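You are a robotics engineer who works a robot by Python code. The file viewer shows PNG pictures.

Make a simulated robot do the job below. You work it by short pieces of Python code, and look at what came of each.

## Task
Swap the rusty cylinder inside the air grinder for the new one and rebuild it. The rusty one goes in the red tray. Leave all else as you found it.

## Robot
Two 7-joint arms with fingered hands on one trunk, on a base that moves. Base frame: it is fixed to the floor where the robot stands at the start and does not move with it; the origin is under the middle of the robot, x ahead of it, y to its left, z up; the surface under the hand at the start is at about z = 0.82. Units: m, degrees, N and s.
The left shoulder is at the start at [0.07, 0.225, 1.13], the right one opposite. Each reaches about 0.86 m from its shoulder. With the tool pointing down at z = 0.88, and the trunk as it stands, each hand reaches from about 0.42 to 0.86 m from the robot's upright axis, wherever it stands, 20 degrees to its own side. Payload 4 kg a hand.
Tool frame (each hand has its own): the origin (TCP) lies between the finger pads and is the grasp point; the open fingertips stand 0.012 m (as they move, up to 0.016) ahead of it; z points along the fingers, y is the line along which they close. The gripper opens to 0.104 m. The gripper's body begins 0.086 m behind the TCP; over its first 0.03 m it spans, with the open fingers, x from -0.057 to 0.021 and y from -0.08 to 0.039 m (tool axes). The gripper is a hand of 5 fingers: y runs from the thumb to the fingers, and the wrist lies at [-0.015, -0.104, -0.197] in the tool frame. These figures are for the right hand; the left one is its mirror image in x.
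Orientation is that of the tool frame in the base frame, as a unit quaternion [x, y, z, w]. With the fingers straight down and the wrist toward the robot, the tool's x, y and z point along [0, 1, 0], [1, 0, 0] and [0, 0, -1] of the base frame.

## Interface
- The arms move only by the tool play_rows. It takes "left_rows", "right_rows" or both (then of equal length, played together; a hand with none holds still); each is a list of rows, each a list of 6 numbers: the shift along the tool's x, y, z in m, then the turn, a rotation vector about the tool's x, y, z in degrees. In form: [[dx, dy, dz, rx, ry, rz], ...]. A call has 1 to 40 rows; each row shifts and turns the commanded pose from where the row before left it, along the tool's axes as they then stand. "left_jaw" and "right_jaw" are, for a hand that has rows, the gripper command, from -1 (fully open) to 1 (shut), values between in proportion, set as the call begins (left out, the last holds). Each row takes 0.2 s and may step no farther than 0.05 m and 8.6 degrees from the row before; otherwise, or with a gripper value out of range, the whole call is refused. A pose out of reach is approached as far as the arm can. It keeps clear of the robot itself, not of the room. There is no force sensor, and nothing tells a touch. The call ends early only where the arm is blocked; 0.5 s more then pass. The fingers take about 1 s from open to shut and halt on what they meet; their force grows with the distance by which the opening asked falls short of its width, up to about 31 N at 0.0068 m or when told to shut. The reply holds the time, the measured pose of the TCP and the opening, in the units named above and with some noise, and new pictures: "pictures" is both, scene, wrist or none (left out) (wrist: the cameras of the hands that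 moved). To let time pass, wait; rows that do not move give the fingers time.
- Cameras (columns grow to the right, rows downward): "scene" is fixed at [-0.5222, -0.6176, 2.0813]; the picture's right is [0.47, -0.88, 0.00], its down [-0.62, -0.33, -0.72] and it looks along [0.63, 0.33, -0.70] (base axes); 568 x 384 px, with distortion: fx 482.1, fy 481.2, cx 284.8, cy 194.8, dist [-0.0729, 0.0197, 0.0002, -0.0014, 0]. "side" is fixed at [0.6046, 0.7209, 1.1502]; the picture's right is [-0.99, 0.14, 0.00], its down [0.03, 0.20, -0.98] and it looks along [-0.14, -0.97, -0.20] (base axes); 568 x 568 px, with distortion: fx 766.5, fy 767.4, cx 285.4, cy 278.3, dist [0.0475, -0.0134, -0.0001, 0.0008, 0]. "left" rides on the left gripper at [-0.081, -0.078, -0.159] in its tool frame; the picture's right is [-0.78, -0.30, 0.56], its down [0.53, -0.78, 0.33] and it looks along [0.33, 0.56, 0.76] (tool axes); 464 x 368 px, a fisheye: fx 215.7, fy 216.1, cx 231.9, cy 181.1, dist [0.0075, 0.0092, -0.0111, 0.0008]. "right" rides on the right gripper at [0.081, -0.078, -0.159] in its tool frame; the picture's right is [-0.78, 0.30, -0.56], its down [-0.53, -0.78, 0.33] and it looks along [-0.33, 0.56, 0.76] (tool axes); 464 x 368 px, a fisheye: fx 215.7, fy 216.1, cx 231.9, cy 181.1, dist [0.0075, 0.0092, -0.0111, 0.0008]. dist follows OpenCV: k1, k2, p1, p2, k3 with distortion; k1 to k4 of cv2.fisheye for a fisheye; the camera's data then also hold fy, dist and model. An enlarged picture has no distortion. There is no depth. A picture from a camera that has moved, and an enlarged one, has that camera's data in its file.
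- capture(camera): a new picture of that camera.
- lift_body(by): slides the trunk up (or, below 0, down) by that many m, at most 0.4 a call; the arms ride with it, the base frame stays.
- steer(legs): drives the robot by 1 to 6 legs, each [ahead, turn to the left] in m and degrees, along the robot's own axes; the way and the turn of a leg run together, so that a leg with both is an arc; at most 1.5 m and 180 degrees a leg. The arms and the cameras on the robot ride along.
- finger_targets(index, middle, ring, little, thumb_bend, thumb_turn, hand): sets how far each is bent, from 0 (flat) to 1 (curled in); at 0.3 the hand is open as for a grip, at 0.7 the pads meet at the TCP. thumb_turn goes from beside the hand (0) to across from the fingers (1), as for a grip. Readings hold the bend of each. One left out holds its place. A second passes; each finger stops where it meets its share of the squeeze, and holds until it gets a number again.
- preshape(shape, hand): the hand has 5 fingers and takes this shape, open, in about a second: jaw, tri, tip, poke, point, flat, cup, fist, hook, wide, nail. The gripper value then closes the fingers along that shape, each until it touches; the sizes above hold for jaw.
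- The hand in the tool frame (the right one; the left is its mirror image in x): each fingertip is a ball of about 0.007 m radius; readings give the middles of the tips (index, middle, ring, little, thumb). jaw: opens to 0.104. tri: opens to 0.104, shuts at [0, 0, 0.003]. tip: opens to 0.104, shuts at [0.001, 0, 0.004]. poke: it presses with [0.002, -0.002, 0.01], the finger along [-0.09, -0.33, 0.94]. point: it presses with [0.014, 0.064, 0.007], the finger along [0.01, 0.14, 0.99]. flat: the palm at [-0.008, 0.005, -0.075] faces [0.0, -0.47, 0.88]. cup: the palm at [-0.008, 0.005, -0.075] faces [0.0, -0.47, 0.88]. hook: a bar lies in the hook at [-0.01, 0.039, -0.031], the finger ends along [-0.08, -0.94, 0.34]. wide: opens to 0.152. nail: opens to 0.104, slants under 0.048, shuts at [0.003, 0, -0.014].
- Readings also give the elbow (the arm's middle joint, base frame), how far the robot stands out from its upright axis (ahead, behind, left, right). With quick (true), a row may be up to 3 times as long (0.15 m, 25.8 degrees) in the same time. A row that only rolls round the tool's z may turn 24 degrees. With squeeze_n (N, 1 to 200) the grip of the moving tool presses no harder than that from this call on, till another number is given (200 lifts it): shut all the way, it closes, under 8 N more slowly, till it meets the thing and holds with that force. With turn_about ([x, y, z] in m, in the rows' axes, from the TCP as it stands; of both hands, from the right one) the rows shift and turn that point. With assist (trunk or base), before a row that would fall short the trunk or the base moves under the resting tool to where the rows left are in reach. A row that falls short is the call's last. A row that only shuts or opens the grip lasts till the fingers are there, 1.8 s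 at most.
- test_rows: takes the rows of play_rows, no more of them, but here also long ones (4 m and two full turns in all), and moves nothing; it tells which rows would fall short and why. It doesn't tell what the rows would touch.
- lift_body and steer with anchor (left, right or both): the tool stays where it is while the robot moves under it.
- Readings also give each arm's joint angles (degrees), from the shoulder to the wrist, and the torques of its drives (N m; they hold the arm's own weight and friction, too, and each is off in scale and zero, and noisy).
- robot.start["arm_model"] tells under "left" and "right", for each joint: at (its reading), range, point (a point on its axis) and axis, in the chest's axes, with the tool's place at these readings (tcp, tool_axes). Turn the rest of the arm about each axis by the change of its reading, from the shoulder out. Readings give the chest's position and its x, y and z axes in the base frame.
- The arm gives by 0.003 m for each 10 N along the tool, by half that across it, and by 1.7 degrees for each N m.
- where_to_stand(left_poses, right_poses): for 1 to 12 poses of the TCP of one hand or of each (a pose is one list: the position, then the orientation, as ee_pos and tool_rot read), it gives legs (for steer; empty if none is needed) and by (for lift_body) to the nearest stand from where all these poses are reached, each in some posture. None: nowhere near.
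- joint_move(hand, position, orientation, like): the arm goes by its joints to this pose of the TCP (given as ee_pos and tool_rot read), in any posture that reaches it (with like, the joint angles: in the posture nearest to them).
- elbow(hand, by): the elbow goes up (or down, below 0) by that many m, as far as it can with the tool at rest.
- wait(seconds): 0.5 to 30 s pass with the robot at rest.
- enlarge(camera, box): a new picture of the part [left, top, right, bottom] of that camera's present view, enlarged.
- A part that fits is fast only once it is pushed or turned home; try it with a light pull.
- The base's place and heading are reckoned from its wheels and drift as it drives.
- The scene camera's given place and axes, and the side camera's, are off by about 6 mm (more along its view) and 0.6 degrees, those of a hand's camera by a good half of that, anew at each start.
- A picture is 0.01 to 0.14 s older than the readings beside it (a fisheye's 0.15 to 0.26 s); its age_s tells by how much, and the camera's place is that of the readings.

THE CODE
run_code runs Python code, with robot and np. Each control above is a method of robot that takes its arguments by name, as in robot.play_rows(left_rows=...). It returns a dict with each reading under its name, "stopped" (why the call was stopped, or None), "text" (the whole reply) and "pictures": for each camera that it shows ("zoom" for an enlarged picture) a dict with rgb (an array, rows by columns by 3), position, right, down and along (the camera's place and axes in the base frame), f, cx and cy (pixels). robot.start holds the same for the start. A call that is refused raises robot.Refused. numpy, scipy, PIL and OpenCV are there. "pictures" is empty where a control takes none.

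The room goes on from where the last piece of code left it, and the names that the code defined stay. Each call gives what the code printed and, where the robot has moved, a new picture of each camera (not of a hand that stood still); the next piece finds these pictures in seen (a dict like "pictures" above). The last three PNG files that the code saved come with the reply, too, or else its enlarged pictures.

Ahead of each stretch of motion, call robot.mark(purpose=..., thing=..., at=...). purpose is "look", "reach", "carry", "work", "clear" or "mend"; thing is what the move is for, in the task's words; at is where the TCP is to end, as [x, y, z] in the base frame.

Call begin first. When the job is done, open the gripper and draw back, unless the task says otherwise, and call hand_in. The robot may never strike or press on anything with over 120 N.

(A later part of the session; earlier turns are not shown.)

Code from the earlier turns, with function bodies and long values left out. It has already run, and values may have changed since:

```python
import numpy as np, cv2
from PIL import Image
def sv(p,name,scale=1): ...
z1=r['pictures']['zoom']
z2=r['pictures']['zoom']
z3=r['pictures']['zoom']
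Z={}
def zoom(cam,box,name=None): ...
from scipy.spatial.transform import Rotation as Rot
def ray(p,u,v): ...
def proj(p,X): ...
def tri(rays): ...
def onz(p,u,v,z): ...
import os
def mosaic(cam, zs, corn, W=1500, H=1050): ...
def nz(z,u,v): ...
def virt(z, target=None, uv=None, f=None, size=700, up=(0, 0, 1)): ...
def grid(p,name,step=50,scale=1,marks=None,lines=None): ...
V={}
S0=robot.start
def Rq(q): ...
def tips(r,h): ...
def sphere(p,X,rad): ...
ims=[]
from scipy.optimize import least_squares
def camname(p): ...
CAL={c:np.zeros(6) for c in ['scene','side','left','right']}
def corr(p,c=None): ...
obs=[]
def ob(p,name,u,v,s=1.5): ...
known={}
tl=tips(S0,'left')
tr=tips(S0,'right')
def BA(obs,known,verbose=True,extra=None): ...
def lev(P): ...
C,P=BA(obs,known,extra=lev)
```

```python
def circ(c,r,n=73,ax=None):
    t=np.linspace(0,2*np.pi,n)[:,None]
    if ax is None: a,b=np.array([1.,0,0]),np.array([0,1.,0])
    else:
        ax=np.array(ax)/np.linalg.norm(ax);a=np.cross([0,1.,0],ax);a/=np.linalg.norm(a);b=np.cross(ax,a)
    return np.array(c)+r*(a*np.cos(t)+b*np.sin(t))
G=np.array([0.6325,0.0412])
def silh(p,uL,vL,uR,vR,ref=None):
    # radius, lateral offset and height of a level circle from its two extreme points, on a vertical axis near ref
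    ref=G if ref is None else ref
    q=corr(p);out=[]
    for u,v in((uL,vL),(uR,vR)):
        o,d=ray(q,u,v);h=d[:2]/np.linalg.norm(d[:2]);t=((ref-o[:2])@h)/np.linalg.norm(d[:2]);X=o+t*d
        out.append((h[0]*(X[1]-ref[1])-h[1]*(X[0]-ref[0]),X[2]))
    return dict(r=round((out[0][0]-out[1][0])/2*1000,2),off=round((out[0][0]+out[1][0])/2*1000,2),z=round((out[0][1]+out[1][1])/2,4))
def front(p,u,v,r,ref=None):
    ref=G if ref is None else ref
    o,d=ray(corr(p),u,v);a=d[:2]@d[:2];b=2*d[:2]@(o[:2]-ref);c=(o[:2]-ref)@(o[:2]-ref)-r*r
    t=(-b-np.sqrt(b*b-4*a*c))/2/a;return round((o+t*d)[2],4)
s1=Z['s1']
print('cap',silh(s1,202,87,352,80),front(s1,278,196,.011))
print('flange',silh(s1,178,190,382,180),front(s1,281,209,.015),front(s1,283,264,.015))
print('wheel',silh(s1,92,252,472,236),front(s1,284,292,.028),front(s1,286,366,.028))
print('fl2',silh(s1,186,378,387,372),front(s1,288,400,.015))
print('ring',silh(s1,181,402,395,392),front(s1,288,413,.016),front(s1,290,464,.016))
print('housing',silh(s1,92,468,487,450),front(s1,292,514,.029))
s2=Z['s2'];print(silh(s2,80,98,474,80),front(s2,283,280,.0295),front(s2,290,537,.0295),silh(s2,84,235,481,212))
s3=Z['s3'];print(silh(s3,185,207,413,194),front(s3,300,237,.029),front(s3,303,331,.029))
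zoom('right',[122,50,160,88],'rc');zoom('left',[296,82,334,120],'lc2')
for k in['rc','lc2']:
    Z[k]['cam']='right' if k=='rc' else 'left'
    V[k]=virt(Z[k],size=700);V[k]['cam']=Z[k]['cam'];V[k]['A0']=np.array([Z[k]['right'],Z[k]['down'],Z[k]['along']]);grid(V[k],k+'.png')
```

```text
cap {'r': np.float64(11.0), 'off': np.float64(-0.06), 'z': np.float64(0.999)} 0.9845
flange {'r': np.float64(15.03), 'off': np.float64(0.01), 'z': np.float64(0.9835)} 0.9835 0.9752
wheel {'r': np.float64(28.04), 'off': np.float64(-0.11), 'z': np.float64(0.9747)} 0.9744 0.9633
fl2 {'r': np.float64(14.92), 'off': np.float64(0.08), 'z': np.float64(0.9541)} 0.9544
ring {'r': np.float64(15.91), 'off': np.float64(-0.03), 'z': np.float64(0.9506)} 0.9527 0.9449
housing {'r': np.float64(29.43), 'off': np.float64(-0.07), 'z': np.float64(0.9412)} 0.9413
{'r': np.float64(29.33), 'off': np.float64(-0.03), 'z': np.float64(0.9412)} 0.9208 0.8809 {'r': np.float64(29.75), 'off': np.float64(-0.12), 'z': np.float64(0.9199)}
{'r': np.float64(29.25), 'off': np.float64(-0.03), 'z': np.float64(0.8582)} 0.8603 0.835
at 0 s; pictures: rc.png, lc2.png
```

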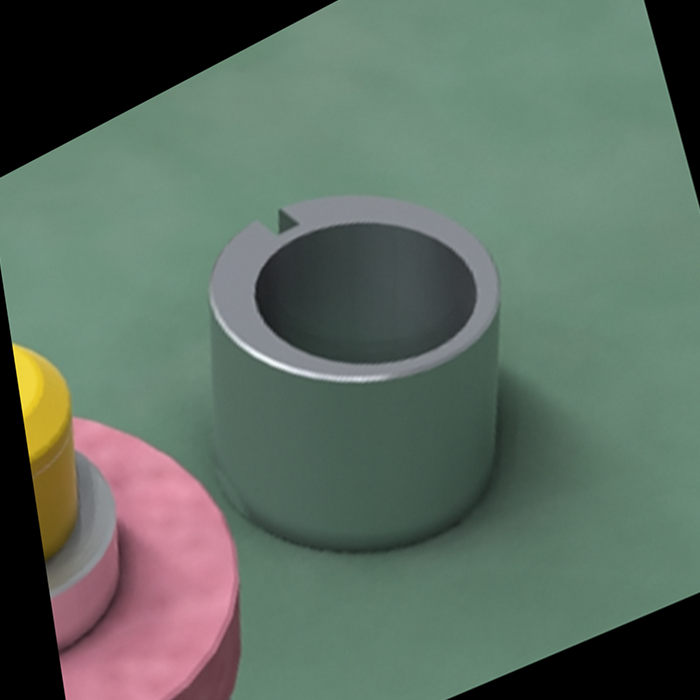

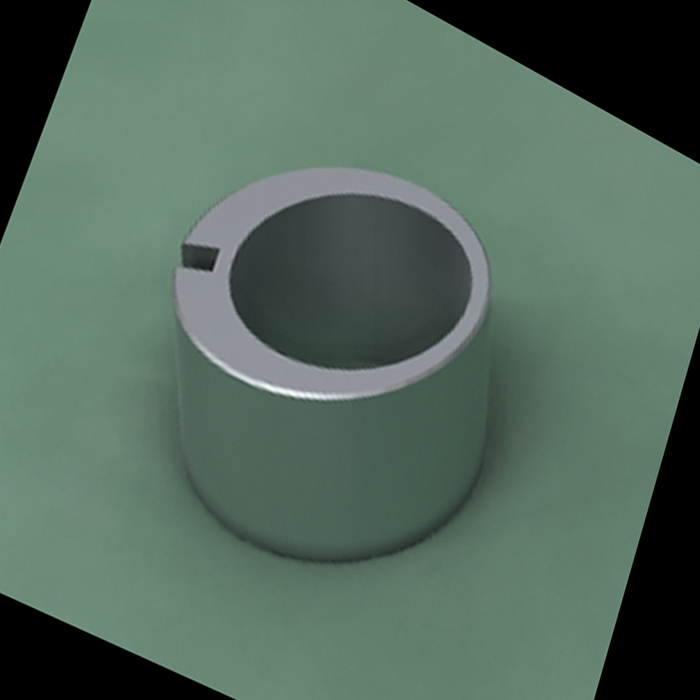

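```python
rc,lc=corr(V['rc']),corr(V['lc2'])
Ct,e=tri([ray(rc,355,288),ray(lc,332,283)]);print(Ct,e)
Cb,e=tri([ray(rc,365.5,292.5),ray(lc,351,281)]);print('bore',Cb,e,Cb-Ct)
zt=Ct[2]
for p,a,b in((rc,(209,288),(501,288)),(lc,(173,283),(491,283)),(rc,(255,292),(476,292)),(lc,(230,281),(472,281))):
    print(np.linalg.norm(onz(p,*a,zt)-onz(p,*b,zt)))
N=[onz(lc,u,v,zt) for u,v in[(183,244),(220,247),(214,270),(177,267)]]
N2=[onz(rc,u,v,zt) for u,v in[(280,207),(299,224),(277,235),(259,219)]]
for n in(N,N2):
    n=np.array(n);m=n.mean(0)-Ct;print(np.round((n-Ct)[:,:2]*1000,1).tolist(),np.degrees(np.arctan2(m[1],m[0])),np.linalg.norm(n[0]-n[3]),np.linalg.norm(n[1]-n[2]))
print(front(V['lc2'],332,562,.0235,Ct[:2]),front(V['rc'],354,551,.0235,Ct[:2]))
cg,lt=corr(Z['cg']),corr(Z['lt'])
for a,b in[((223,72),(44,243)),((287,41),(53,167)),((355,91),(168,110)),((287,123),(165,203))]:
    print(tri([ray(cg,*a),ray(lt,*b)]))
for uv in[(144,148),(175,132),(285,222),(253,238)]: print('rack',onz(cg,*uv,0.8392))
sc=corr(dict(Z['cg']))
z=zoom('scene',[100,40,520,340],'tab');z['cam']='scene';grid(z,'tab.png',scale=2)
```

```text
[0.8220152  0.07790119 0.8601011 ] [0.00013295075537903654, 0.00013295075537894137]
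bore [0.82048726 0.07526404 0.86120433] [7.407832089195295e-05, 7.407832089228611e-05] [-0.00152794 -0.00263715  0.00110323]
0.050099133523358576
0.04962251797985624
0.03786681943252422
0.03778475190225571
[[14.7, 20.1], [12.4, 14.7], [7.8, 16.9], [10.1, 22.3]] 58.641973638066666 0.005093368917580236 0.005090738005726271
[[15.5, 21.0], [12.4, 16.0], [8.1, 18.3], [10.9, 23.0]] 59.09325606829614 0.004987565590142656 0.004907546109845879
0.8198 0.8204
(array([0.96150909, 0.3662005 , 0.8619392 ]), [0.003089734245624839, 0.003089734245624804])
(array([1.07024682, 0.32683984, 0.85710506]), [5.4736435342428684e-05, 5.473643534216494e-05])
(array([1.00822631, 0.18518493, 0.85709395]), [1.70077677783179e-05, 1.7007767778662823e-05])
(array([0.90801942, 0.23520937, 0.85130567]), [0.00039374944172084435, 0.00039374944172106867])
rack [0.78659875 0.38388579 0.8392    ]
rack [0.83527089 0.36648969 0.8392    ]
rack [0.74204196 0.14424619 0.8392    ]
rack [0.69693378 0.16417643 0.8392    ]
at 0 s; pictures: tab.png
```

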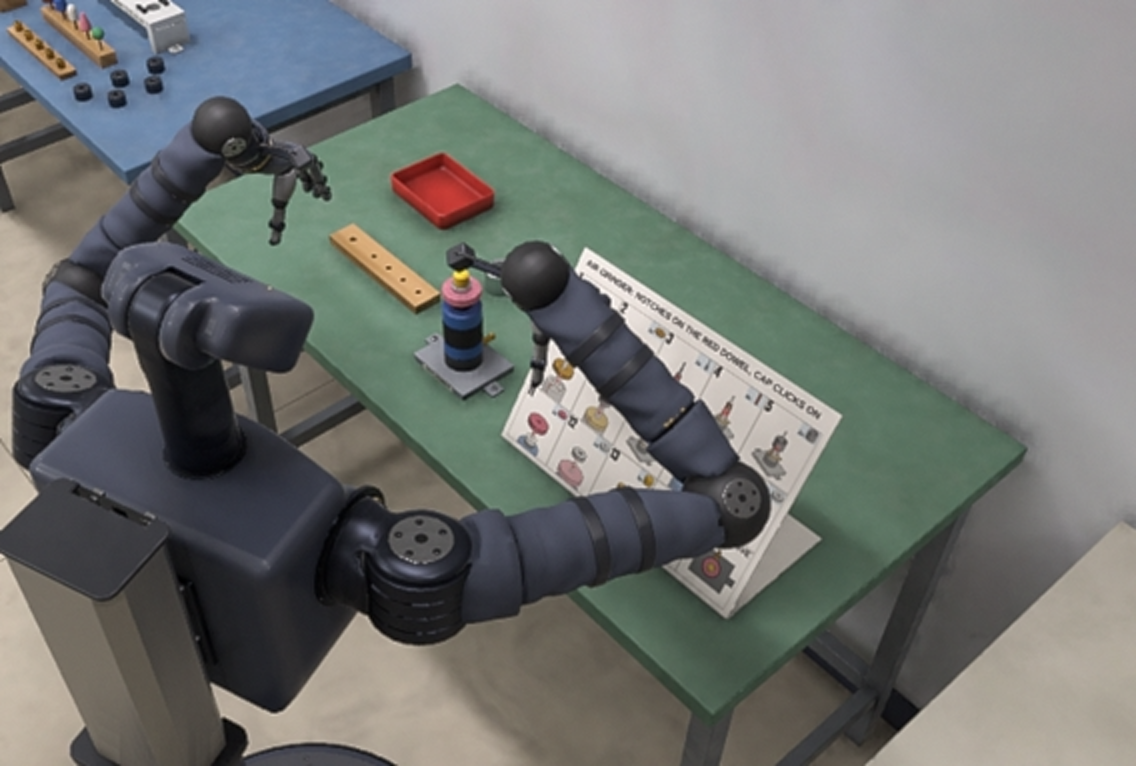

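```python
tab=corr(Z['tab'])
for n,uv in dict(FR=(712,716),BR=(1027,447),BL=(458,84),FL=(173,222),e=(400,420)).items(): print(n,onz(tab,uv[0]/2,uv[1]/2,0.8205))
rs=[robot.capture(camera='side') for i in range(6)]
print(rs[0].keys())
try:
    print(np.std([r['left_ee_pos'] for r in rs],0),np.mean([r['left_ee_pos'] for r in rs],0),[r['left_tool_rot'] for r in rs])
except Exception as e: print(e)
AM=S0['arm_model']
def fk(h,q):
    m=AM[h];R=np.eye(3);t=np.zeros(3);pts=[];axs=[]
    for i in range(7):
        a=np.array(m['axis'][i]);a/=np.linalg.norm(a);p=np.array(m['point'][i])
        pts.append(R@p+t);axs.append(R@a)
        Ri=Rot.from_rotvec(a*np.radians(q[i]-m['at'][i])).as_matrix()
        t=R@(p-Ri@p)+t;R=R@Ri
    return R@np.array(m['tcp'])+t,R@np.array(m['tool_axes']).T,np.array(pts),np.array(axs)
def ik(h,p,R,q0,it=60,center=0.15):
    q=np.array(q0,float);rg=np.array(AM[h]['range']);mid=rg.mean(1);hw=(rg[:,1]-rg[:,0])/2
    for k in range(it):
        P_,R_,pts,axs=fk(h,q)
        e=np.r_[p-P_,0.25*Rot.from_matrix(R@R_.T).as_rotvec()]
        J=np.vstack([np.cross(axs,P_-pts).T,0.25*axs.T])
        Ji=J.T@np.linalg.inv(J@J.T+1e-4*np.eye(6))
        g=-((q-mid)/hw)**5*center*(k<it-10)
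        dq=Ji@e+(np.eye(7)-Ji@J)@g
        dq*=min(1,0.2/max(np.abs(dq).max(),1e-9))
        q=np.clip(q+np.degrees(dq),rg[:,0],rg[:,1])
    P_,R_,pts,axs=fk(h,q)
    return q,np.linalg.norm(p-P_)+0.25*Rot.from_matrix(R@R_.T).magnitude(),np.min(np.minimum(q-rg[:,0],rg[:,1]-q)),pts
def ori(h,psi,tau):
    # fingers down, y at azimuth psi, then tilted by tau about y so that the index side faces up
    y=np.array([np.cos(np.radians(psi)),np.sin(np.radians(psi)),0]);z=np.array([0,0,-1.]);x=np.cross(y,z)
    R=np.array([x,y,z]).T
    return R@Rot.from_rotvec([0,np.radians(tau)*(1 if h=='right' else -1),0]).as_matrix()
print(np.round(ori('right',0,60),2),np.round(ori('left',0,30),2))
```

```text
FR [ 0.24602901 -0.50375538  0.8205    ]
BR [ 0.85970864 -0.75147729  0.8205    ]
BL [1.34636012 0.44659693 0.8205    ]
FL [0.7147826  0.66153787 0.8205    ]
e [0.4890968  0.06792503 0.8205    ]
dict_keys(['stopped', 'text', 'taken', 'pictures'])
'left_ee_pos'
[[ 0.    1.    0.  ]
 [ 0.5   0.    0.87]
 [ 0.87  0.   -0.5 ]] [[ 0.    1.    0.  ]
 [ 0.87  0.   -0.5 ]
 [-0.5   0.   -0.87]]
at 0 s; pictures: none, as the robot has not moved
```

```python
qL0=S0['left_joint angles'];qR0=S0['right_joint angles']
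def chest(d,turn,zc=1.1303):
    a=np.radians(turn)
    p=np.array([d,0,zc]) if abs(a)<1e-6 else np.array([d*np.sin(a)/a,d*(1-np.cos(a))/a,zc])
    return p,Rot.from_euler('z',a).as_matrix()
def ev(h,ch,poses,q0):
    q=q0;out=[]
    for n,p,R in poses:
        q,e,m,pts=ik(h,ch[1].T@(np.array(p)-ch[0]),ch[1].T@R,q)
        W=pts@ch[1].T+ch[0]
        out.append(f"   {n:8s} err {e:.3f} marg {m:3.0f} q {np.round(q).astype(int).tolist()} elbow {np.round(W[3],2)} wrist {np.round(W[5],2)}")
    return '\n'.join(out)
g=lambda z:[G[0],G[1],z]
for d,t,zc in[(0.15,0,1.13),(0.20,0,1.13),(0.18,0,1.23)]:
    ch=chest(d,t,zc);print(d,t,zc)
    print(ev('left',ch,[('cap',g(0.996),ori('left',-30,0)),('plate',g(0.925),ori('left',-22,0)),('plateUp',g(1.02),ori('left',-22,0)),('rack',[0.735,0.185,0.848],ori('left',-22,0)),('cyl',g(0.905),ori('left',45,35)),('cylUp',g(1.04),ori('left',45,35)),('tray',[0.97,0.265,0.86],ori('left',45,35)),('new',[0.822,0.078,0.85],ori('left',-45,35)),('cyl',g(0.905),ori('left',54,35))],qL0))
    print(ev('right',ch,[('h',g(0.925),ori('right',-35,60)),('hUp',g(1.08),ori('right',-35,60)),('park',[0.55,-0.15,1.09],ori('right',-35,60))],qR0))
```

```text
0.15 0 1.13
   cap      err 0.000 marg  24 q [87, 36, -75, 120, 65, -80, 53] elbow [0.5  0.4  1.12] wrist [0.55 0.11 1.19]
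   plate    err 0.000 marg  22 q [85, 36, -86, 122, 53, -77, 67] elbow [0.5  0.4  1.11] wrist [0.54 0.09 1.12]
   plateUp  err 0.000 marg  25 q [102, 35, -86, 119, 70, -78, 65] elbow [0.49 0.4  1.19] wrist [0.54 0.09 1.22]
   rack     err 0.000 marg  42 q [72, 51, -81, 102, 57, -56, 36] elbow [0.43 0.47 1.06] wrist [0.64 0.24 1.05]
   cyl      err 0.000 marg   2 q [47, 23, -64, 129, 6, -113, 122] elbow [0.45 0.34 0.92] wrist [0.47 0.06 1.06]
   cylUp    err 0.000 marg  12 q [103, 28, -89, 130, 56, -103, 153] elbow [0.51 0.36 1.2 ] wrist [0.47 0.06 1.19]
   tray     err 0.000 marg  46 q [74, 28, -78, 48, 46, -42, 91] elbow [0.51 0.36 1.05] wrist [0.81 0.28 1.01]
   new      err 0.000 marg  26 q [70, 12, -51, 28, 99, -75, -31] elbow [0.53 0.28 1.03] wrist [0.84 0.24 1.  ]
   cyl      err 0.000 marg   5 q [18, -5, -40, 126, -35, -110, 85] elbow [0.33 0.18 0.82] wrist [0.47 0.03 1.06]
   h        err 0.009 marg   0 q [106, 10, -130, 129, -164, 85, 21] elbow [ 0.54 -0.27  1.21] wrist [ 0.44 -0.05  1.01]
   hUp      err 0.000 marg  11 q [119, 22, -107, 133, -141, 82, 1] elbow [ 0.5  -0.33  1.28] wrist [ 0.44 -0.05  1.17]
   park     err 0.234 marg   0 q [108, 86, -90, 144, -135, 68, -34] elbow [ 0.26 -0.55  1.14] wrist [ 0.43 -0.3   1.2 ]
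0.2 0 1.13
   cap      err 0.000 marg  15 q [91, 38, -78, 129, 66, -81, 62] elbow [0.54 0.41 1.14] wrist [0.55 0.11 1.19]
   plate    err 0.000 marg  13 q [88, 36, -90, 131, 53, -80, 76] elbow [0.55 0.4  1.12] wrist [0.54 0.09 1.12]
   plateUp  err 0.000 marg  15 q [106, 36, -88, 129, 72, -79, 74] elbow [0.54 0.4  1.21] wrist [0.54 0.09 1.22]
   rack     err 0.000 marg  30 q [72, 56, -83, 114, 53, -57, 43] elbow [0.46 0.49 1.07] wrist [0.64 0.24 1.05]
   cyl      err 0.049 marg   0 q [48, 23, -71, 137, 5, -115, 129] elbow [0.51 0.33 0.93] wrist [0.47 0.06 1.06]
   cylUp    err 0.000 marg   6 q [111, 26, -93, 138, 64, -104, 165] elbow [0.56 0.35 1.24] wrist [0.47 0.06 1.19]
   tray     err 0.000 marg  61 q [71, 38, -78, 68, 39, -48, 102] elbow [0.53 0.41 1.05] wrist [0.81 0.28 1.01]
   new      err 0.000 marg  47 q [63, 25, -57, 57, 102, -68, -17] elbow [0.55 0.35 1.  ] wrist [0.84 0.24 1.  ]
   cyl      err 0.000 marg  10 q [5, -13, -41, 134, -48, -105, 76] elbow [0.31 0.14 0.81] wrist [0.47 0.03 1.06]
   h        err 0.000 marg   3 q [108, 2, -132, 136, -161, 94, 30] elbow [ 0.59 -0.22  1.22] wrist [ 0.44 -0.05  1.01]
   hUp      err 0.000 marg   3 q [126, 17, -108, 141, -136, 86, 11] elbow [ 0.53 -0.3   1.31] wrist [ 0.44 -0.05  1.17]
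   park     err 0.426 marg   0 q [120, 122, -94, 144, -118, 60, -56] elbow [ 0.13 -0.52  1.05] wrist [ 0.4  -0.42  1.18]
0.18 0 1.23
   cap      err 0.000 marg  18 q [66, 37, -72, 126, 47, -82, 54] elbow [0.51 0.41 1.12] wrist [0.55 0.11 1.19]
   plate    err 0.000 marg  20 q [61, 36, -81, 124, 33, -79, 65] elbow [0.5 0.4 1.1] wrist [0.54 0.09 1.12]
   plateUp  err 0.000 marg  17 q [83, 36, -85, 127, 51, -81, 70] elbow [0.53 0.4  1.2 ] wrist [0.54 0.09 1.22]
   rack     err 0.000 marg  42 q [57, 50, -80, 102, 43, -49, 41] elbow [0.44 0.47 1.11] wrist [0.64 0.24 1.05]
   cyl      err 0.000 marg  18 q [7, 10, -45, 126, -27, -92, 97] elbow [0.3  0.27 0.91] wrist [0.47 0.06 1.06]
   cylUp    err 0.000 marg   7 q [13, -14, -35, 135, -38, -108, 65] elbow [0.33 0.13 0.92] wrist [0.47 0.06 1.19]
   tray     err 0.000 marg  33 q [46, 10, -10, 48, 5, -44, 61] elbow [0.5  0.28 1.02] wrist [0.81 0.28 1.01]
   new      err 0.000 marg  27 q [57, 8, -30, 29, 79, -74, -38] elbow [0.53 0.26 1.06] wrist [0.84 0.24 1.  ]
   cyl      err 0.000 marg  19 q [-2, -4, -39, 123, -42, -89, 90] elbow [0.25 0.19 0.9 ] wrist [0.47 0.03 1.06]
   h        err 0.015 marg   0 q [101, -10, -147, 122, -164, 90, 45] elbow [ 0.57 -0.16  1.27] wrist [ 0.44 -0.04  1.02]
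   hUp      err 0.000 marg   7 q [115, 10, -125, 137, -155, 88, 22] elbow [ 0.55 -0.26  1.36] wrist [ 0.44 -0.05  1.17]
   park     err 0.465 marg   0 q [112, 119, -147, 144, -164, 58, -40] elbow [ 0.12 -0.52  1.16] wrist [ 0.38 -0.36  1.08]
at 0 s; pictures: none, as the robot has not moved
```

```python
def mm(h,ch,poses,q0):
    q=q0;ms=[]
    for p,R in poses:
        q,e,m,pts=ik(h,ch[1].T@(np.array(p)-ch[0]),ch[1].T@R,q,it=40)
        ms.append(m if e<0.002 else -e*1000)
    return ms
import time;t0=time.time()
for d,t,zc in[(0.10,0,1.13),(0.12,0,1.13),(0.12,0,1.05),(0.08,-12,1.13)]:
    ch=chest(d,t,zc);print(d,t,zc)
    for tau in(45,60,75,90):
        print('  R tau',tau,[(psi,int(min(mm('right',ch,[(g(1.08),ori('right',psi,tau)),(g(0.925),ori('right',psi,tau))],qR0)))) for psi in(-60,-45,-30,-15,0,15)])
    for tau in(25,40):
        print('  L tau',tau,[(psi,[int(x) for x in mm('left',ch,[(g(1.04),ori('left',psi,tau)),(g(0.905),ori('left',psi,tau)),([0.95,0.255,0.87],ori('left',psi+10,tau)),([0.822,0.078,0.85],ori('left',psi-99,tau))],qL0)]) for psi in(15,30,45,60)])
print(time.time()-t0)
```

```text
0.1 0 1.13
  R tau 45 [(-60, 20), (-45, 23), (-30, 10), (-15, 9), (0, 22), (15, 38)]
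  R tau 60 [(-60, 17), (-45, 7), (-30, -64), (-15, -19), (0, 22), (15, 37)]
  R tau 75 [(-60, 10), (-45, 0), (-30, -232), (-15, 4), (0, 26), (15, 31)]
  R tau 90 [(-60, 3), (-45, -56), (-30, -198), (-15, 4), (0, 27), (15, 15)]
  L tau 25 [(15, [21, 25, -16, -109]), (30, [13, 22, -4, -75]), (45, [9, 13, -7, -41]), (60, [4, 7, -21, -1577])]
  L tau 40 [(15, [20, 21, -9, -169]), (30, [15, 19, 29, -129]), (45, [1, 13, 35, -78]), (60, [-36, -3, 30, -34])]
0.12 0 1.13
  R tau 45 [(-60, 19), (-45, 23), (-30, 10), (-15, 7), (0, 20), (15, 33)]
  R tau 60 [(-60, 15), (-45, 9), (-30, -60), (-15, -35), (0, 19), (15, 32)]
  R tau 75 [(-60, 9), (-45, 0), (-30, -201), (-15, 3), (0, 22), (15, 32)]
  R tau 90 [(-60, 2), (-45, -32), (-30, -220), (-15, 2), (0, 23), (15, 17)]
  L tau 25 [(15, [21, 21, 21, -89]), (30, [13, 21, 30, -55]), (45, [10, 12, 29, -18]), (60, [5, 6, 11, 33])]
  L tau 40 [(15, [16, 17, 28, -157]), (30, [13, 16, 42, -104]), (45, [1, 10, 44, -58]), (60, [-34, -23, 39, -14])]
0.12 0 1.05
  R tau 45 [(-60, 20), (-45, 23), (-30, 19), (-15, 20), (0, 24), (15, 32)]
  R tau 60 [(-60, 19), (-45, 17), (-30, 2), (-15, 5), (0, 23), (15, 32)]
  R tau 75 [(-60, 12), (-45, 5), (-30, -140), (-15, -3), (0, 23), (15, 34)]
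  R tau 90 [(-60, 5), (-45, 1), (-30, -324), (-15, 3), (0, 21), (15, 33)]
  L tau 25 [(15, [22, 20, 27, -85]), (30, [17, 20, 35, -47]), (45, [14, 17, 34, -9]), (60, [10, 8, 21, 39])]
  L tau 40 [(15, [21, 15, 35, -144]), (30, [15, 13, 48, -92]), (45, [9, 9, 50, -46]), (60, [3, 0, 44, 6])]
0.08 -12 1.13
  R tau 45 [(-60, 10), (-45, 19), (-30, 13), (-15, 14), (0, 30), (15, 36)]
  R tau 60 [(-60, 8), (-45, 6), (-30, -44), (-15, 2), (0, 30), (15, 35)]
  R tau 75 [(-60, 5), (-45, -7), (-30, -210), (-15, 6), (0, 39), (15, 19)]
  R tau 90 [(-60, 0), (-45, -55), (-30, -161), (-15, 7), (0, 36), (15, 7)]
  L tau 25 [(15, [19, 18, 22, -84]), (30, [11, 18, 32, -50]), (45, [6, 12, 32, -13]), (60, [1, 5, 21, 36])]
  L tau 40 [(15, [14, 15, 27, -136]), (30, [11, 13, 43, -97]), (45, [1, 12, 48, -54]), (60, [-53, -14, 45, -11])]
12.641011953353882
at 0 s; pictures: none, as the robot has not moved
```

```python
def ch2(x,y,t,zc): return np.array([x,y,zc]),Rot.from_euler('z',t,degrees=True).as_matrix()
for st in[(0.15,0,0,1.08),(0.17,0.08,0,1.10),(0.13,0.10,-15,1.10),(0.14,0.16,-22,1.13),(0.17,0.24,-22,1.13)]:
    ch=ch2(*st);print(st)
    for tau in(45,60):
        print('  R tau',tau,[(psi,int(min(mm('right',ch,[(g(1.08),ori('right',psi,tau)),(g(0.925),ori('right',psi,tau))],qR0)))) for psi in(-75,-60,-45,-30,-15,0)])
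    for tau in(28,):
        print('  L tau',tau,[(psi,[int(x) for x in mm('left',ch,[(g(1.04),ori('left',psi,tau)),(g(0.905),ori('left',psi,tau)),([0.96,0.26,0.87],ori('left',psi,tau)),([0.822,0.078,0.85],ori('left',psi-99,tau))],qL0)]) for psi in(15,30,45,60)])
```

```text
(0.15, 0, 0, 1.08)
  R tau 45 [(-75, 11), (-60, 19), (-45, 18), (-30, 14), (-15, 14), (0, 18)]
  R tau 60 [(-75, 6), (-60, 14), (-45, 14), (-30, -11), (-15, -13), (0, 18)]
  L tau 28 [(15, [18, 13, 32, -62]), (30, [16, 13, 44, -28]), (45, [12, 11, 49, 27]), (60, [9, 1, 46, 46])]
(0.17, 0.08, 0, 1.1)
  R tau 45 [(-75, 16), (-60, 11), (-45, 5), (-30, 3), (-15, 5), (0, 11)]
  R tau 60 [(-75, 13), (-60, 6), (-45, 1), (-30, -108), (-15, 4), (0, 11)]
  L tau 28 [(15, [19, 17, 48, -53]), (30, [15, 14, 50, -15]), (45, [11, 7, 47, 32]), (60, [3, -7, 41, 41])]
(0.13, 0.1, -15, 1.1)
  R tau 45 [(-75, 15), (-60, 24), (-45, 18), (-30, 12), (-15, 20), (0, 32)]
  R tau 60 [(-75, 11), (-60, 17), (-45, -7), (-30, -40), (-15, 15), (0, 32)]
  L tau 28 [(15, [15, 14, 55, -34]), (30, [11, 12, 61, 14]), (45, [6, 5, 54, 45]), (60, [0, -30, 43, 60])]
(0.14, 0.16, -22, 1.13)
  R tau 45 [(-75, 17), (-60, 21), (-45, 9), (-30, 9), (-15, 24), (0, 37)]
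  R tau 60 [(-75, 14), (-60, 4), (-45, -83), (-30, 0), (-15, 26), (0, 37)]
  L tau 28 [(15, [11, 16, 66, -14]), (30, [6, 6, 62, 35]), (45, [0, 0, 50, 55]), (60, [-45, -73, 38, 65])]
(0.17, 0.24, -22, 1.13)
  R tau 45 [(-75, 19), (-60, 11), (-45, 5), (-30, 14), (-15, 25), (0, 34)]
  R tau 60 [(-75, 12), (-60, -41), (-45, -81), (-30, 13), (-15, 23), (0, 28)]
  L tau 28 [(15, [10, 13, 65, -9]), (30, [5, 5, 54, 39]), (45, [0, 0, 42, 52]), (60, [-129, -79, 30, 57])]
at 0 s; pictures: none, as the robot has not moved
```

```python
Ua=np.radians(-22.2);Uv=np.array([np.cos(Ua),np.sin(Ua),0]);Vv=np.array([-np.sin(Ua),np.cos(Ua),0]);G3=np.array([G[0],G[1],0])
def uv(X): X=np.asarray(X)-G3; return np.stack([X@Uv,X@Vv,X[...,2]],-1)
def fromuv(u,v,z): return G3+u*Uv+v*Vv+[0,0,z]
z1c,z3c=corr(Z['z1']),corr(Z['z3'])
bTL=tri([ray(z1c,197,26),ray(z3c,18,40)])[0];bBL=P['bBL'];bBR=tri([ray(z1c,331,367),ray(z3c,462,357)])[0]
print(uv(bTL),uv(bBL),uv(bBR))
def dboard(X):
    a=bBR-bBL;b=bTL-bBL;X=np.atleast_2d(X)
    s=np.clip((X-bBL)@a/(a@a),0,1);t=np.clip((X-bBL)@b/(b@b),0,1)
    return np.linalg.norm(X-(bBL+s[:,None]*a+t[:,None]*b),axis=1)
def dtable(X):
    q=uv(np.atleast_2d(X));return np.hypot(np.maximum(0,-0.143-q[:,0]),np.maximum(0,q[:,2]-0.8205))
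def armclear(W):
    s=np.linspace(0,1,7)[:,None];X=np.vstack([W[1]+s*(W[3]-W[1]),W[3]+s*(W[5]-W[3])])
    return min(dboard(X).min(),dtable(X).min())-0.058
def sweep(h,ch,p,R,q0):
    pl=ch[1].T@(np.array(p)-ch[0]);Rl=ch[1].T@R;rg=np.array(AM[h]['range'])
    q,e,m,pts=ik(h,pl,Rl,q0)
    if e>0.002: return None
    out=[]
    for sg in(1,-1):
        qq=q.copy();prev=None;part=[]
        for k in range(40):
            P_,R_,pts,axs=fk(h,qq);J=np.vstack([np.cross(axs,P_-pts).T,0.25*axs.T])
            m=np.minimum(qq-rg[:,0],rg[:,1]-qq)
            if m.min()<0: break
            W=pts@ch[1].T+ch[0];part.append((qq.copy(),m.min(),int(m.argmin())+1,W,armclear(W)))
            n=np.linalg.svd(J)[2][-1]
            n=n*sg if prev is None else n*np.sign(n@prev)
            prev=n;qq=qq+10*n
            for j in range(3):
                P_,R_,pts,axs=fk(h,qq);J=np.vstack([np.cross(axs,P_-pts).T,0.25*axs.T])
                qq=qq+np.degrees(np.linalg.pinv(J)@np.r_[pl-P_,0.25*Rot.from_matrix(Rl@R_.T).as_rotvec()])
        out=part[::-1] if sg==1 else out+part[1:]
    return out
def show(h,ch,name,p,R,q0,n=4):
    o=sweep(h,ch,p,R,q0)
    if not o: print(name,'unreachable');return
    b=int(np.argmax([a[1] for a in o]))
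    print(f"{name}: wrist {np.round(o[0][3][5],2)} best q {np.round(o[b][0]).astype(int).tolist()} | "+' '.join(f"[ez {o[i][3][3][2]:.2f} m{o[i][1]:.0f}/j{o[i][2]} c{o[i][4]*100:.0f}]" for i in sorted({0,b//2,b,(b+len(o))//2,len(o)-1})))
for st in[(0.10,0.0,-22,1.13),(0.10,0.04,-22,1.13),(0.12,0.0,-12,1.13)]:
    ch=ch2(*st);print(st)
    for psi,tau in[(-10,45),(-25,45),(-25,35),(-45,45),(-15,60)]:
        show('right',ch,f'R{psi},{tau} lo',g(0.925),ori('right',psi,tau),qR0);show('right',ch,'     hi',g(1.08),ori('right',psi,tau),qR0)
    show('left',ch,'L place',g(0.905),ori('left',40,25),qL0);show('left',ch,'L hi',g(1.04),ori('left',40,25),qL0);show('left',ch,'L pick',[0.822,0.078,0.85],ori('left',-59,25),qL0)
```

```text
[ 0.09559784 -0.14462765  1.08639446] [-0.05257376 -0.15255741  0.82613769] [-0.04000233 -0.57229742  0.82583764]
(0.1, 0.0, -22, 1.13)
R-10,45 lo: wrist [ 0.5  -0.09  1.05] best q [84, 6, -97, 97, -143, 44, -62] | [ez 1.25 m3/j5 c7] [ez 1.19 m17/j5 c7] [ez 1.09 m21/j5 c7] [ez 0.94 m14/j5 c6] [ez 0.87 m0/j5 c4]
     hi: wrist [ 0.5  -0.09  1.21] best q [102, 6, -89, 97, -118, 49, -70] | [ez 1.38 m4/j5 c15] [ez 1.37 m17/j2 c15] [ez 1.20 m29/j2 c15] [ez 1.04 m20/j2 c9] [ez 0.96 m1/j2 c8]
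R-25,45 lo: wrist [ 0.47 -0.05  1.05] best q [106, -6, -118, 100, -147, 49, -18] | [ez 1.30 m2/j2 c11] [ez 1.27 m8/j2 c11] [ez 1.21 m17/j5 c11] [ez 1.07 m11/j5 c10] [ez 0.96 m2/j5 c8]
     hi: wrist [ 0.47 -0.05  1.21] best q [106, 2, -91, 100, -127, 62, -48] | [ez 1.40 m1/j2 c18] [ez 1.38 m13/j2 c18] [ez 1.22 m25/j2 c18] [ez 1.08 m19/j2 c10] [ez 0.99 m3/j5 c9]
R-25,35 lo: wrist [ 0.48 -0.03  1.08] best q [87, -3, -97, 96, -141, 67, -53] | [ez 1.30 m2/j2 c12] [ez 1.22 m14/j2 c12] [ez 1.11 m20/j2 c11] [ez 1.03 m13/j5 c9] [ez 0.95 m1/j5 c7]
     hi: wrist [ 0.48 -0.03  1.23] best q [111, -2, -92, 94, -116, 66, -58] | [ez 1.40 m1/j2 c20] [ez 1.36 m14/j2 c20] [ez 1.25 m21/j2 c20] [ez 1.11 m16/j2 c12] [ez 1.01 m1/j5 c10]
R-45,45 lo: wrist [0.45 0.01 1.05] best q [88, -9, -102, 98, -150, 81, -24] | [ez 1.27 m1/j2 c15] [ez 1.20 m9/j2 c15] [ez 1.11 m14/j5 c12] [ez 1.06 m6/j5 c10] [ez 1.03 m1/j5 c9]
     hi: wrist [0.45 0.01 1.21] best q [106, -7, -89, 98, -130, 83, -31] | [ez 1.39 m0/j2 c22] [ez 1.35 m11/j2 c22] [ez 1.22 m16/j2 c18] [ez 1.14 m14/j2 c13] [ez 1.06 m5/j5 c10]
R-15,60 lo: wrist [ 0.49 -0.1   1.01] best q [45, 4, -64, 100, -158, 50, -85] | [ez 1.04 m0/j5 c6] [ez 0.97 m5/j5 c6] [ez 0.90 m6/j5 c3] [ez 0.86 m4/j5 c3] [ez 0.84 m1/j5 c5]
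     hi: wrist [ 0.49 -0.1   1.17] best q [94, 10, -88, 104, -139, 45, -49] | [ez 1.33 m1/j5 c14] [ez 1.27 m17/j5 c14] [ez 1.15 m25/j5 c14] [ez 0.99 m19/j5 c8] [ez 0.92 m3/j2 c5]
L place: wrist [0.49 0.05 1.08] best q [73, 57, -84, 135, 36, -105, 142] | [ez 1.26 m3/j7 c16] [ez 1.17 m9/j4 c16] [ez 1.08 m9/j4 c16] [ez 1.02 m4/j6 c16] [ez 0.98 m0/j6 c13]
L hi: wrist [0.49 0.05 1.21] best q [110, 56, -94, 134, 65, -105, 141] | [ez 1.36 m2/j3 c22] [ez 1.27 m10/j4 c22] [ez 1.20 m10/j4 c22] [ez 1.16 m4/j6 c22] [ez 1.14 m1/j6 c22]
L pick: wrist [0.85 0.22 1.02] best q [71, 44, -70, 41, 119, -73, -42] | [ez 1.12 m3/j5 c14] [ez 1.09 m21/j5 c14] [ez 1.06 m39/j4 c14] [ez 1.00 m10/j6 c12] [ez 1.15 m1/j3 c14]
(0.1, 0.04, -22, 1.13)
R-10,45 lo: wrist [ 0.5  -0.09  1.05] best q [81, 12, -93, 100, -140, 43, -69] | [ez 1.24 m4/j5 c7] [ez 1.17 m18/j5 c7] [ez 1.08 m24/j5 c7] [ez 0.93 m17/j5 c5] [ez 0.86 m3/j5 c5]
     hi: wrist [ 0.5  -0.09  1.21] best q [104, 12, -91, 100, -114, 45, -73] | [ez 1.38 m7/j5 c15] [ez 1.36 m20/j3 c15] [ez 1.21 m35/j2 c15] [ez 1.05 m27/j2 c10] [ez 0.95 m4/j2 c7]
R-25,45 lo: wrist [ 0.47 -0.05  1.05] best q [101, 3, -115, 104, -150, 49, -25] | [ez 1.31 m2/j5 c11] [ez 1.27 m10/j5 c11] [ez 1.19 m14/j5 c11] [ez 1.05 m10/j5 c10] [ez 0.94 m2/j5 c6]
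     hi: wrist [ 0.47 -0.05  1.21] best q [102, 9, -88, 104, -127, 63, -53] | [ez 1.41 m1/j5 c18] [ez 1.38 m18/j2 c18] [ez 1.20 m32/j2 c18] [ez 1.06 m22/j5 c11] [ez 0.96 m0/j5 c8]
R-25,35 lo: wrist [ 0.48 -0.03  1.08] best q [96, 2, -105, 100, -138, 60, -47] | [ez 1.32 m3/j2 c12] [ez 1.26 m16/j2 c12] [ez 1.16 m25/j2 c12] [ez 1.04 m16/j5 c10] [ez 0.94 m2/j5 c6]
     hi: wrist [ 0.48 -0.03  1.23] best q [109, 4, -90, 98, -117, 66, -61] | [ez 1.41 m0/j2 c20] [ez 1.39 m16/j2 c20] [ez 1.24 m27/j2 c20] [ez 1.10 m22/j2 c12] [ez 1.00 m3/j5 c11]
R-45,45 lo: wrist [0.45 0.01 1.05] best q [99, -5, -111, 103, -145, 74, -15] | [ez 1.29 m3/j2 c15] [ez 1.25 m10/j2 c15] [ez 1.17 m18/j2 c14] [ez 1.08 m9/j5 c11] [ez 1.03 m1/j5 c10]
     hi: wrist [0.45 0.01 1.21] best q [105, 0, -89, 103, -131, 83, -34] | [ez 1.03 m1/j5 c10] [ez 1.10 m16/j5 c12] [ez 1.21 m23/j2 c19] [ez 1.34 m18/j2 c22] [ez 1.40 m2/j2 c22]
R-15,60 lo: wrist [ 0.49 -0.1   1.01] best q [43, 8, -59, 103, -153, 50, -92] | [ez 1.04 m2/j5 c6] [ez 0.98 m8/j5 c6] [ez 0.90 m11/j5 c3] [ez 0.84 m9/j5 c4] [ez 0.84 m3/j2 c6]
     hi: wrist [ 0.49 -0.1   1.17] best q [90, 16, -84, 106, -135, 45, -57] | [ez 1.31 m3/j5 c14] [ez 1.25 m20/j5 c14] [ez 1.13 m29/j5 c14] [ez 0.98 m22/j5 c9] [ez 0.91 m5/j2 c5]
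L place: wrist [0.49 0.05 1.08] best q [93, 47, -105, 131, 45, -100, 155] | [ez 1.26 m1/j7 c16] [ez 1.21 m8/j7 c16] [ez 1.14 m13/j4 c16] [ez 1.07 m7/j6 c16] [ez 1.01 m0/j6 c14]
L hi: wrist [0.49 0.05 1.21] best q [119, 47, -104, 130, 69, -100, 148] | [ez 1.39 m2/j3 c22] [ez 1.33 m14/j4 c22] [ez 1.24 m14/j4 c22] [ez 1.20 m7/j6 c22] [ez 1.16 m0/j6 c22]
L pick: wrist [0.85 0.22 1.02] best q [75, 41, -78, 42, 124, -68, -40] | [ez 1.12 m3/j5 c14] [ez 1.09 m22/j5 c14] [ez 1.06 m40/j4 c14] [ez 0.99 m13/j6 c11] [ez 1.15 m6/j3 c14]
(0.12, 0.0, -12, 1.13)
R-10,45 lo: wrist [ 0.5  -0.09  1.05] best q [79, 20, -93, 111, -149, 54, -57] | [ez 1.26 m2/j5 c7] [ez 1.18 m12/j5 c7] [ez 1.07 m15/j5 c5] [ez 0.94 m11/j5 c3] [ez 0.85 m0/j5 c-1]
     hi: wrist [ 0.5  -0.09  1.21] best q [121, 17, -109, 110, -120, 39, -47] | [ez 1.41 m5/j5 c15] [ez 1.38 m17/j3 c15] [ez 1.29 m34/j4 c15] [ez 1.08 m32/j5 c5] [ez 0.93 m1/j5 c5]
R-25,45 lo: wrist [ 0.47 -0.05  1.05] best q [112, 2, -125, 113, -150, 55, -5] | [ez 1.33 m2/j3 c11] [ez 1.30 m11/j3 c11] [ez 1.24 m14/j5 c11] [ez 1.10 m10/j5 c6] [ez 0.99 m2/j5 c3]
     hi: wrist [ 0.47 -0.05  1.21] best q [128, 10, -112, 113, -122, 51, -26] | [ez 0.98 m5/j5 c4] [ez 1.13 m28/j5 c7] [ez 1.33 m31/j4 c18] [ez 1.42 m11/j3 c18] [ez 1.42 m2/j3 c18]
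R-25,35 lo: wrist [ 0.48 -0.03  1.08] best q [105, 5, -113, 109, -137, 63, -29] | [ez 1.34 m4/j2 c12] [ez 1.30 m15/j2 c12] [ez 1.21 m27/j5 c12] [ez 1.06 m15/j5 c4] [ez 0.95 m1/j5 c3]
     hi: wrist [ 0.48 -0.03  1.23] best q [107, 10, -87, 107, -121, 78, -52] | [ez 1.00 m4/j5 c5] [ez 1.09 m16/j6 c6] [ez 1.23 m33/j2 c14] [ez 1.39 m23/j2 c20] [ez 1.42 m0/j2 c20]
R-45,45 lo: wrist [0.45 0.01 1.05] best q [103, -3, -114, 110, -141, 81, -4] | [ez 1.31 m3/j2 c15] [ez 1.27 m11/j2 c15] [ez 1.20 m20/j2 c12] [ez 1.11 m12/j5 c7] [ez 1.05 m4/j5 c4]
     hi: wrist [0.45 0.01 1.21] best q [115, 3, -96, 109, -124, 85, -20] | [ez 1.42 m4/j2 c22] [ez 1.38 m18/j2 c22] [ez 1.27 m26/j2 c18] [ez 1.15 m13/j6 c9] [ez 1.05 m2/j6 c5]
R-15,60 lo unreachable
     hi: wrist [ 0.49 -0.1   1.17] best q [91, 23, -84, 117, -143, 55, -44] | [ez 1.34 m3/j5 c14] [ez 1.27 m16/j5 c14] [ez 1.14 m21/j5 c8] [ez 0.98 m15/j5 c3] [ez 0.89 m2/j5 c2]
L place: wrist [0.49 0.05 1.08] best q [85, 42, -95, 131, 40, -101, 147] | [ez 1.28 m1/j7 c16] [ez 1.20 m12/j7 c16] [ez 1.10 m13/j4 c16] [ez 1.03 m6/j6 c16] [ez 0.99 m1/j6 c14]
L hi: wrist [0.49 0.05 1.21] best q [117, 42, -102, 129, 68, -96, 145] | [ez 1.41 m1/j3 c22] [ez 1.34 m15/j4 c22] [ez 1.25 m15/j4 c22] [ez 1.20 m10/j6 c22] [ez 1.15 m2/j6 c22]
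L pick: wrist [0.85 0.22 1.02] best q [79, 29, -88, 32, 132, -71, -46] | [ez 1.10 m6/j5 c14] [ez 1.09 m19/j5 c14] [ez 1.07 m30/j4 c14] [ez 1.01 m17/j6 c13] [ez 1.13 m2/j3 c14]
at 0 s; pictures: none, as the robot has not moved
```

```python
LAST={}
def upd(r,show=True,hands=('left','right')):
    LAST.update({k:v for k,v in r.items() if k not in('pictures','text')})
    if r.get('stopped'): print('STOPPED',r['stopped'])
    if show:
        for h in hands:
            print(h,r[h+'_ee_pos'],r[h+'_tool_rot'],'gap',r[h+'_finger_gap'],'q',r[h+'_joint angles'],'elbow',r[h+'_elbow'])
        print('t',r['time_s'],'base',r['robot x, y, heading'],'chest',r['chest position'])
    return r
robot.mark(purpose='reach',thing='air grinder',at=[0.563,0.259,1.072])
r=upd(robot.steer(legs=[[0.12,-14]],anchor='both'))
print(r['text'])
```

```text
left [0.5609, 0.2636, 1.0724] [0.705, 0.71, 0.0, 0.001] gap 0.1038 q [26.1, 71.4, 20.3, 136.9, 77.1, -115.1, 49.6] elbow [0.3732, 0.4807, 1.0496]
right [0.4773, -0.1784, 1.0807] [0.707, 0.707, -0.001, 0.001] gap 0.1037 q [88.1, 30.4, -52.5, 134.2, -104.9, 114.3, -102.6] elbow [0.3827, -0.4669, 1.1307]
t 3.3 base [0.1198, -0.0132, -13.6] chest [0.1205, -0.0139, 1.1291]
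time_s: 3.3
left_ee_pos: [0.5609, 0.2636, 1.0724]
left_tool_rot: [0.705, 0.71, 0.0, 0.001]
left_finger_gap: 0.1038
left_shape: jaw
left_bend: [0.3, 0.3, 0.3, 0.3, 0.3, 0.97]
left_fingertips: [[-0.0063, 0.0583, 0.0033], [0.0115, 0.0595, 0.0041], [0.0279, 0.0597, 0.0], [0.0438, 0.0572, -0.0189], [0.0007, -0.0591, 0.0017]]
left_joint angles: [26.1, 71.4, 20.3, 136.9, 77.1, -115.1, 49.6]
left_joint torques: [11.05, 13.16, 2.71, -3.42, -0.66, 0.58, 0.2]
left_elbow: [0.3732, 0.4807, 1.0496]
right_ee_pos: [0.4773, -0.1784, 1.0807]
right_tool_rot: [0.707, 0.707, -0.001, 0.001]
right_finger_gap: 0.1037
right_shape: jaw
right_bend: [0.3, 0.3, 0.3, 0.3, 0.3, 0.97]
right_fingertips: [[0.0057, 0.058, 0.0031], [-0.0115, 0.0586, 0.0042], [-0.0283, 0.0584, 0.0007], [-0.0432, 0.0571, -0.0184], [0.0002, -0.0588, 0.0024]]
right_joint angles: [88.1, 30.4, -52.5, 134.2, -104.9, 114.3, -102.6]
right_joint torques: [12.05, -1.16, 5.81, -2.55, -0.56, -0.07, -0.12]
right_elbow: [0.3827, -0.4669, 1.1307]
trunk travel left (down, up): [-0.624, 0.316]
robot x, y, heading: [0.1198, -0.0132, -13.6]
stands out: [0.465, 0.27, 0.618, 0.454]
chest position: [0.1205, -0.0139, 1.1291]
chest axes: [[0.9719, -0.2353, 0.0001], [0.2353, 0.9719, -0.0002], [0.0, 0.0002, 1.0]]
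at 3 s; pictures: scene, left, side
```

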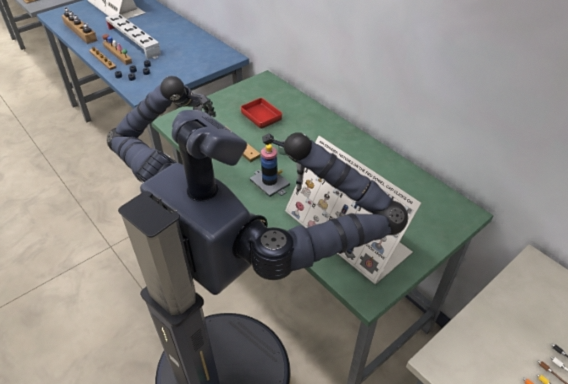

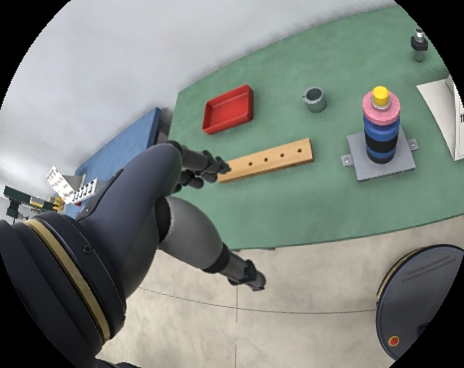

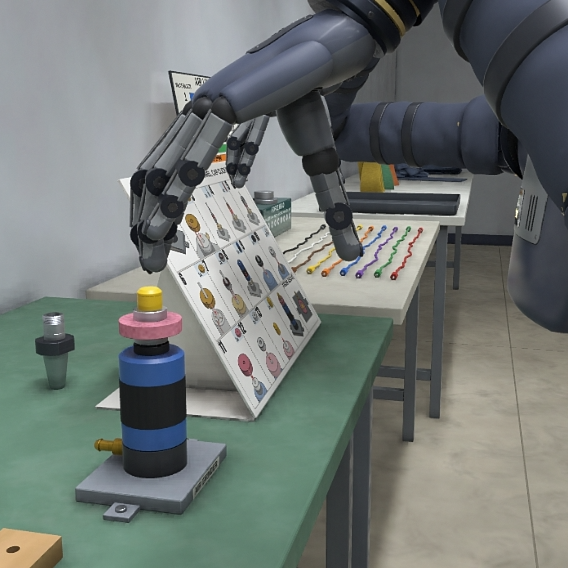

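```python
ODO=np.zeros(4) # dx,dy,dz,dtheta about the grinder axis: world = odo frame corrected
def toW(p,R=None,odo=None):
    o=ODO if odo is None else odo
    Rz=Rot.from_euler('z',o[3]).as_matrix()
    pw=Rz@(np.array(p)-G3)+G3+o[:3]
    return pw if R is None else (pw,Rz@R)
_corr0=corr
def corr(p,c=None,odo=None):
    q=_corr0(p,c)
    if p.get('moved'):
        q['position'],Rw=toW(q['position'],np.array([q['right'],q['down'],q['along']]).T,odo)
        q['right'],q['down'],q['along']=Rw.T
    return q
def zoom(cam,box,name=None):
    r=robot.enlarge(camera=cam,box=[int(round(b)) for b in box]); z=dict(r['pictures']['zoom'])
    z['cam']=cam; z['moved']=cam in('left','right')
    if name: Z[name]=z
    return z
def fish(p,X):
    X=np.asarray(X,float)-p['position'];x,y,z=X@p['right'],X@p['down'],X@p['along']
    if p.get('model')=='fisheye':
        r=np.hypot(x,y);th=np.arctan2(r,z);k=p['dist'];td=th*(1+k[0]*th**2+k[1]*th**4+k[2]*th**6+k[3]*th**8)
        return np.stack([p['cx']+p['f']*td*x/r,p['cy']+p['fy']*td*y/r],-1)
    x,y=x/z,y/z;k=p['dist'];r2=x*x+y*y;s=1+k[0]*r2+k[1]*r2*r2
    return np.stack([p['cx']+p['f']*x*s,p['cy']+p['fy']*y*s],-1)
def cap(cam):
    p=dict(robot.capture(camera=cam)['pictures'][cam]);p['cam']=cam;p['moved']=cam in('left','right');return p
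def look(cam,X,half,name=None,size=700,up=(0,0,1)):
    # enlarged view of the world point X, +-half metres, re-aimed straight at it
    p=corr(cap(cam));X=np.array(X,float);H,W=p['rgb'].shape[:2]
    c=fish(p,X);B=fish(p,sphere(p,X,half));lo=np.maximum(B.min(0),0);hi=np.minimum(B.max(0),[W,H])
    z=zoom(cam,[lo[0],lo[1],hi[0],hi[1]])
    q=corr(z);D=np.linalg.norm(X-q['position'])
    # aim in nominal coordinates so that later calibration changes still apply
    u,v=proj(q,X)
    v_=virt(z,uv=(u,v),f=size/2*D/half,size=size,up=up);v_['cam']=cam;v_['moved']=z['moved'];v_['A0']=np.array([z['right'],z['down'],z['along']])
    if name: V[name]=v_
    return v_
def draw(p,scale=1,marks=None,lines=None):
    q=corr(p);im=np.ascontiguousarray(p['rgb'].copy())
    for L in lines or []:
        col=(255,0,255)
        if isinstance(L,tuple): L,col=L
        cv2.polylines(im,[np.int32(np.round(proj(q,L)*16))],False,col,1,cv2.LINE_AA,4)
    for m in marks or []:
        c=proj(q,m); cv2.drawMarker(im,(int(round(c[0])),int(round(c[1]))),(255,0,0),cv2.MARKER_CROSS,11,1)
    return im
def save(name,*ims): Image.fromarray(np.hstack(ims)).save(name+'.png')
def match(pa,Xs,pb,rad=22,search=45):
    # find in pb the patches of pa round the world points Xs (warped by the level plane through each)
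    qa,qb=corr(pa),corr(pb);out={}
    for n,X in Xs.items():
        a=proj(qa,X);b=proj(qb,X);h,w=pa['rgb'].shape[:2];h2,w2=pb['rgb'].shape[:2]
        if not(rad<a[0]<w-rad and rad<a[1]<h-rad and 0<b[0]<w2 and 0<b[1]<h2): continue
        Q=X+0.01*np.array([[1,0,0],[0,1,0],[-1,0,0],[0,-1,0.]])
        Hm=cv2.getPerspectiveTransform(np.float32(proj(qb,Q)-b+rad),np.float32(proj(qa,Q)))
        T=cv2.warpPerspective(pa['rgb'],Hm,(2*rad+1,2*rad+1),flags=cv2.INTER_CUBIC|cv2.WARP_INVERSE_MAP)
        n2=rad+search;M=np.float32([[1,0,b[0]-n2],[0,1,b[1]-n2]])
        I=cv2.warpAffine(pb['rgb'],M,(2*n2+1,2*n2+1),flags=cv2.INTER_CUBIC|cv2.WARP_INVERSE_MAP)
        s=cv2.matchTemplate(I,T,cv2.TM_CCOEFF_NORMED);j,i=np.unravel_index(s.argmax(),s.shape)
        if 0<i<2*search and 0<j<2*search:
            di=(s[j,i-1]-s[j,i+1])/2/(s[j,i-1]-2*s[j,i]+s[j,i+1]);dj=(s[j-1,i]-s[j+1,i])/2/(s[j-1,i]-2*s[j,i]+s[j+1,i])
            out[n]=(b+[i+di-search,j+dj-search],s.max())
    return out
PW={k:v for k,v in P.items() if k not in known}
obs2=[]
for cam,pa in(('left',V['l1']),('right',V['r1']),('left',Z['lt'])):
    pb=look(cam,g(0.9) if pa is not Z['lt'] else PW['h2'],0.12,size=800)
    m=match(pa,PW,pb,search=40,rad=22)
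    for n,(c,s) in m.items():
        if s>0.85: obs2.append((pb,n,c)); print(cam,n,np.round(c-proj(corr(pb),PW[n]),1),round(s,2))
def f(o): 
    return np.concatenate([proj(corr(p,odo=[o[0],o[1],o[2],o[3]]),PW[n])-c for p,n,c in obs2])
s=least_squares(f,np.zeros(4),x_scale=1e-3,loss='soft_l1');print(s.x*[1000,1000,1000,57.3],np.round(s.fun,1))
```

```text
left BL [-15.1   0.5] 0.97
left BR [-13.7  -0.8] 0.96
left FR [-13.7  -1.6] 0.98
left foot [-14.1  -2.5] 0.98
right BL [ -3.3 -14.4] 0.99
right BR [ -4.4 -19. ] 0.99
right FL [ -0.8 -16.9] 0.99
right cap [ -2.4 -18.8] 0.95
right h1 [ -2.4 -13.1] 0.99
right h2 [ -2.4 -12.5] 0.99
right rk1 [ -2.  -13.7] 0.99
right rk1b [ -2.3 -14.2] 0.99
right rk2 [ -1.5 -13.1] 0.96
right scL [ -1.4 -15.2] 0.96
left h1 [-13.9  -7.8] 0.99
left h2 [-13.9  -6.8] 0.99
left h4 [-13.9  -5.3] 0.99
left rk1 [-13.9  -8.3] 0.99
left rk1b [-13.3  -8.1] 0.99
left rk2 [-14.4  -8.5] 0.99
[-3.73610479 -3.58778216 -1.25996055 -0.38160072] [-0.6 -1.7 -1.3 -2.3 -1.  -2.  -0.8 -1.1 -1.1  1.7  0.2  2.5 -2.   4.
 -2.2  1.1 -2.5  2.8 -2.7  2.9 -2.4  2.8 -1.9  3.5 -3.5  2.2 -2.3  2.8
  0.5 -4.1  0.5 -4.1  0.5 -3.7  0.7 -4.4  0.5 -4.3  0.7 -3.8]
at 3 s; pictures: 044_zoom.png, 046_zoom.png, 048_zoom.png
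```

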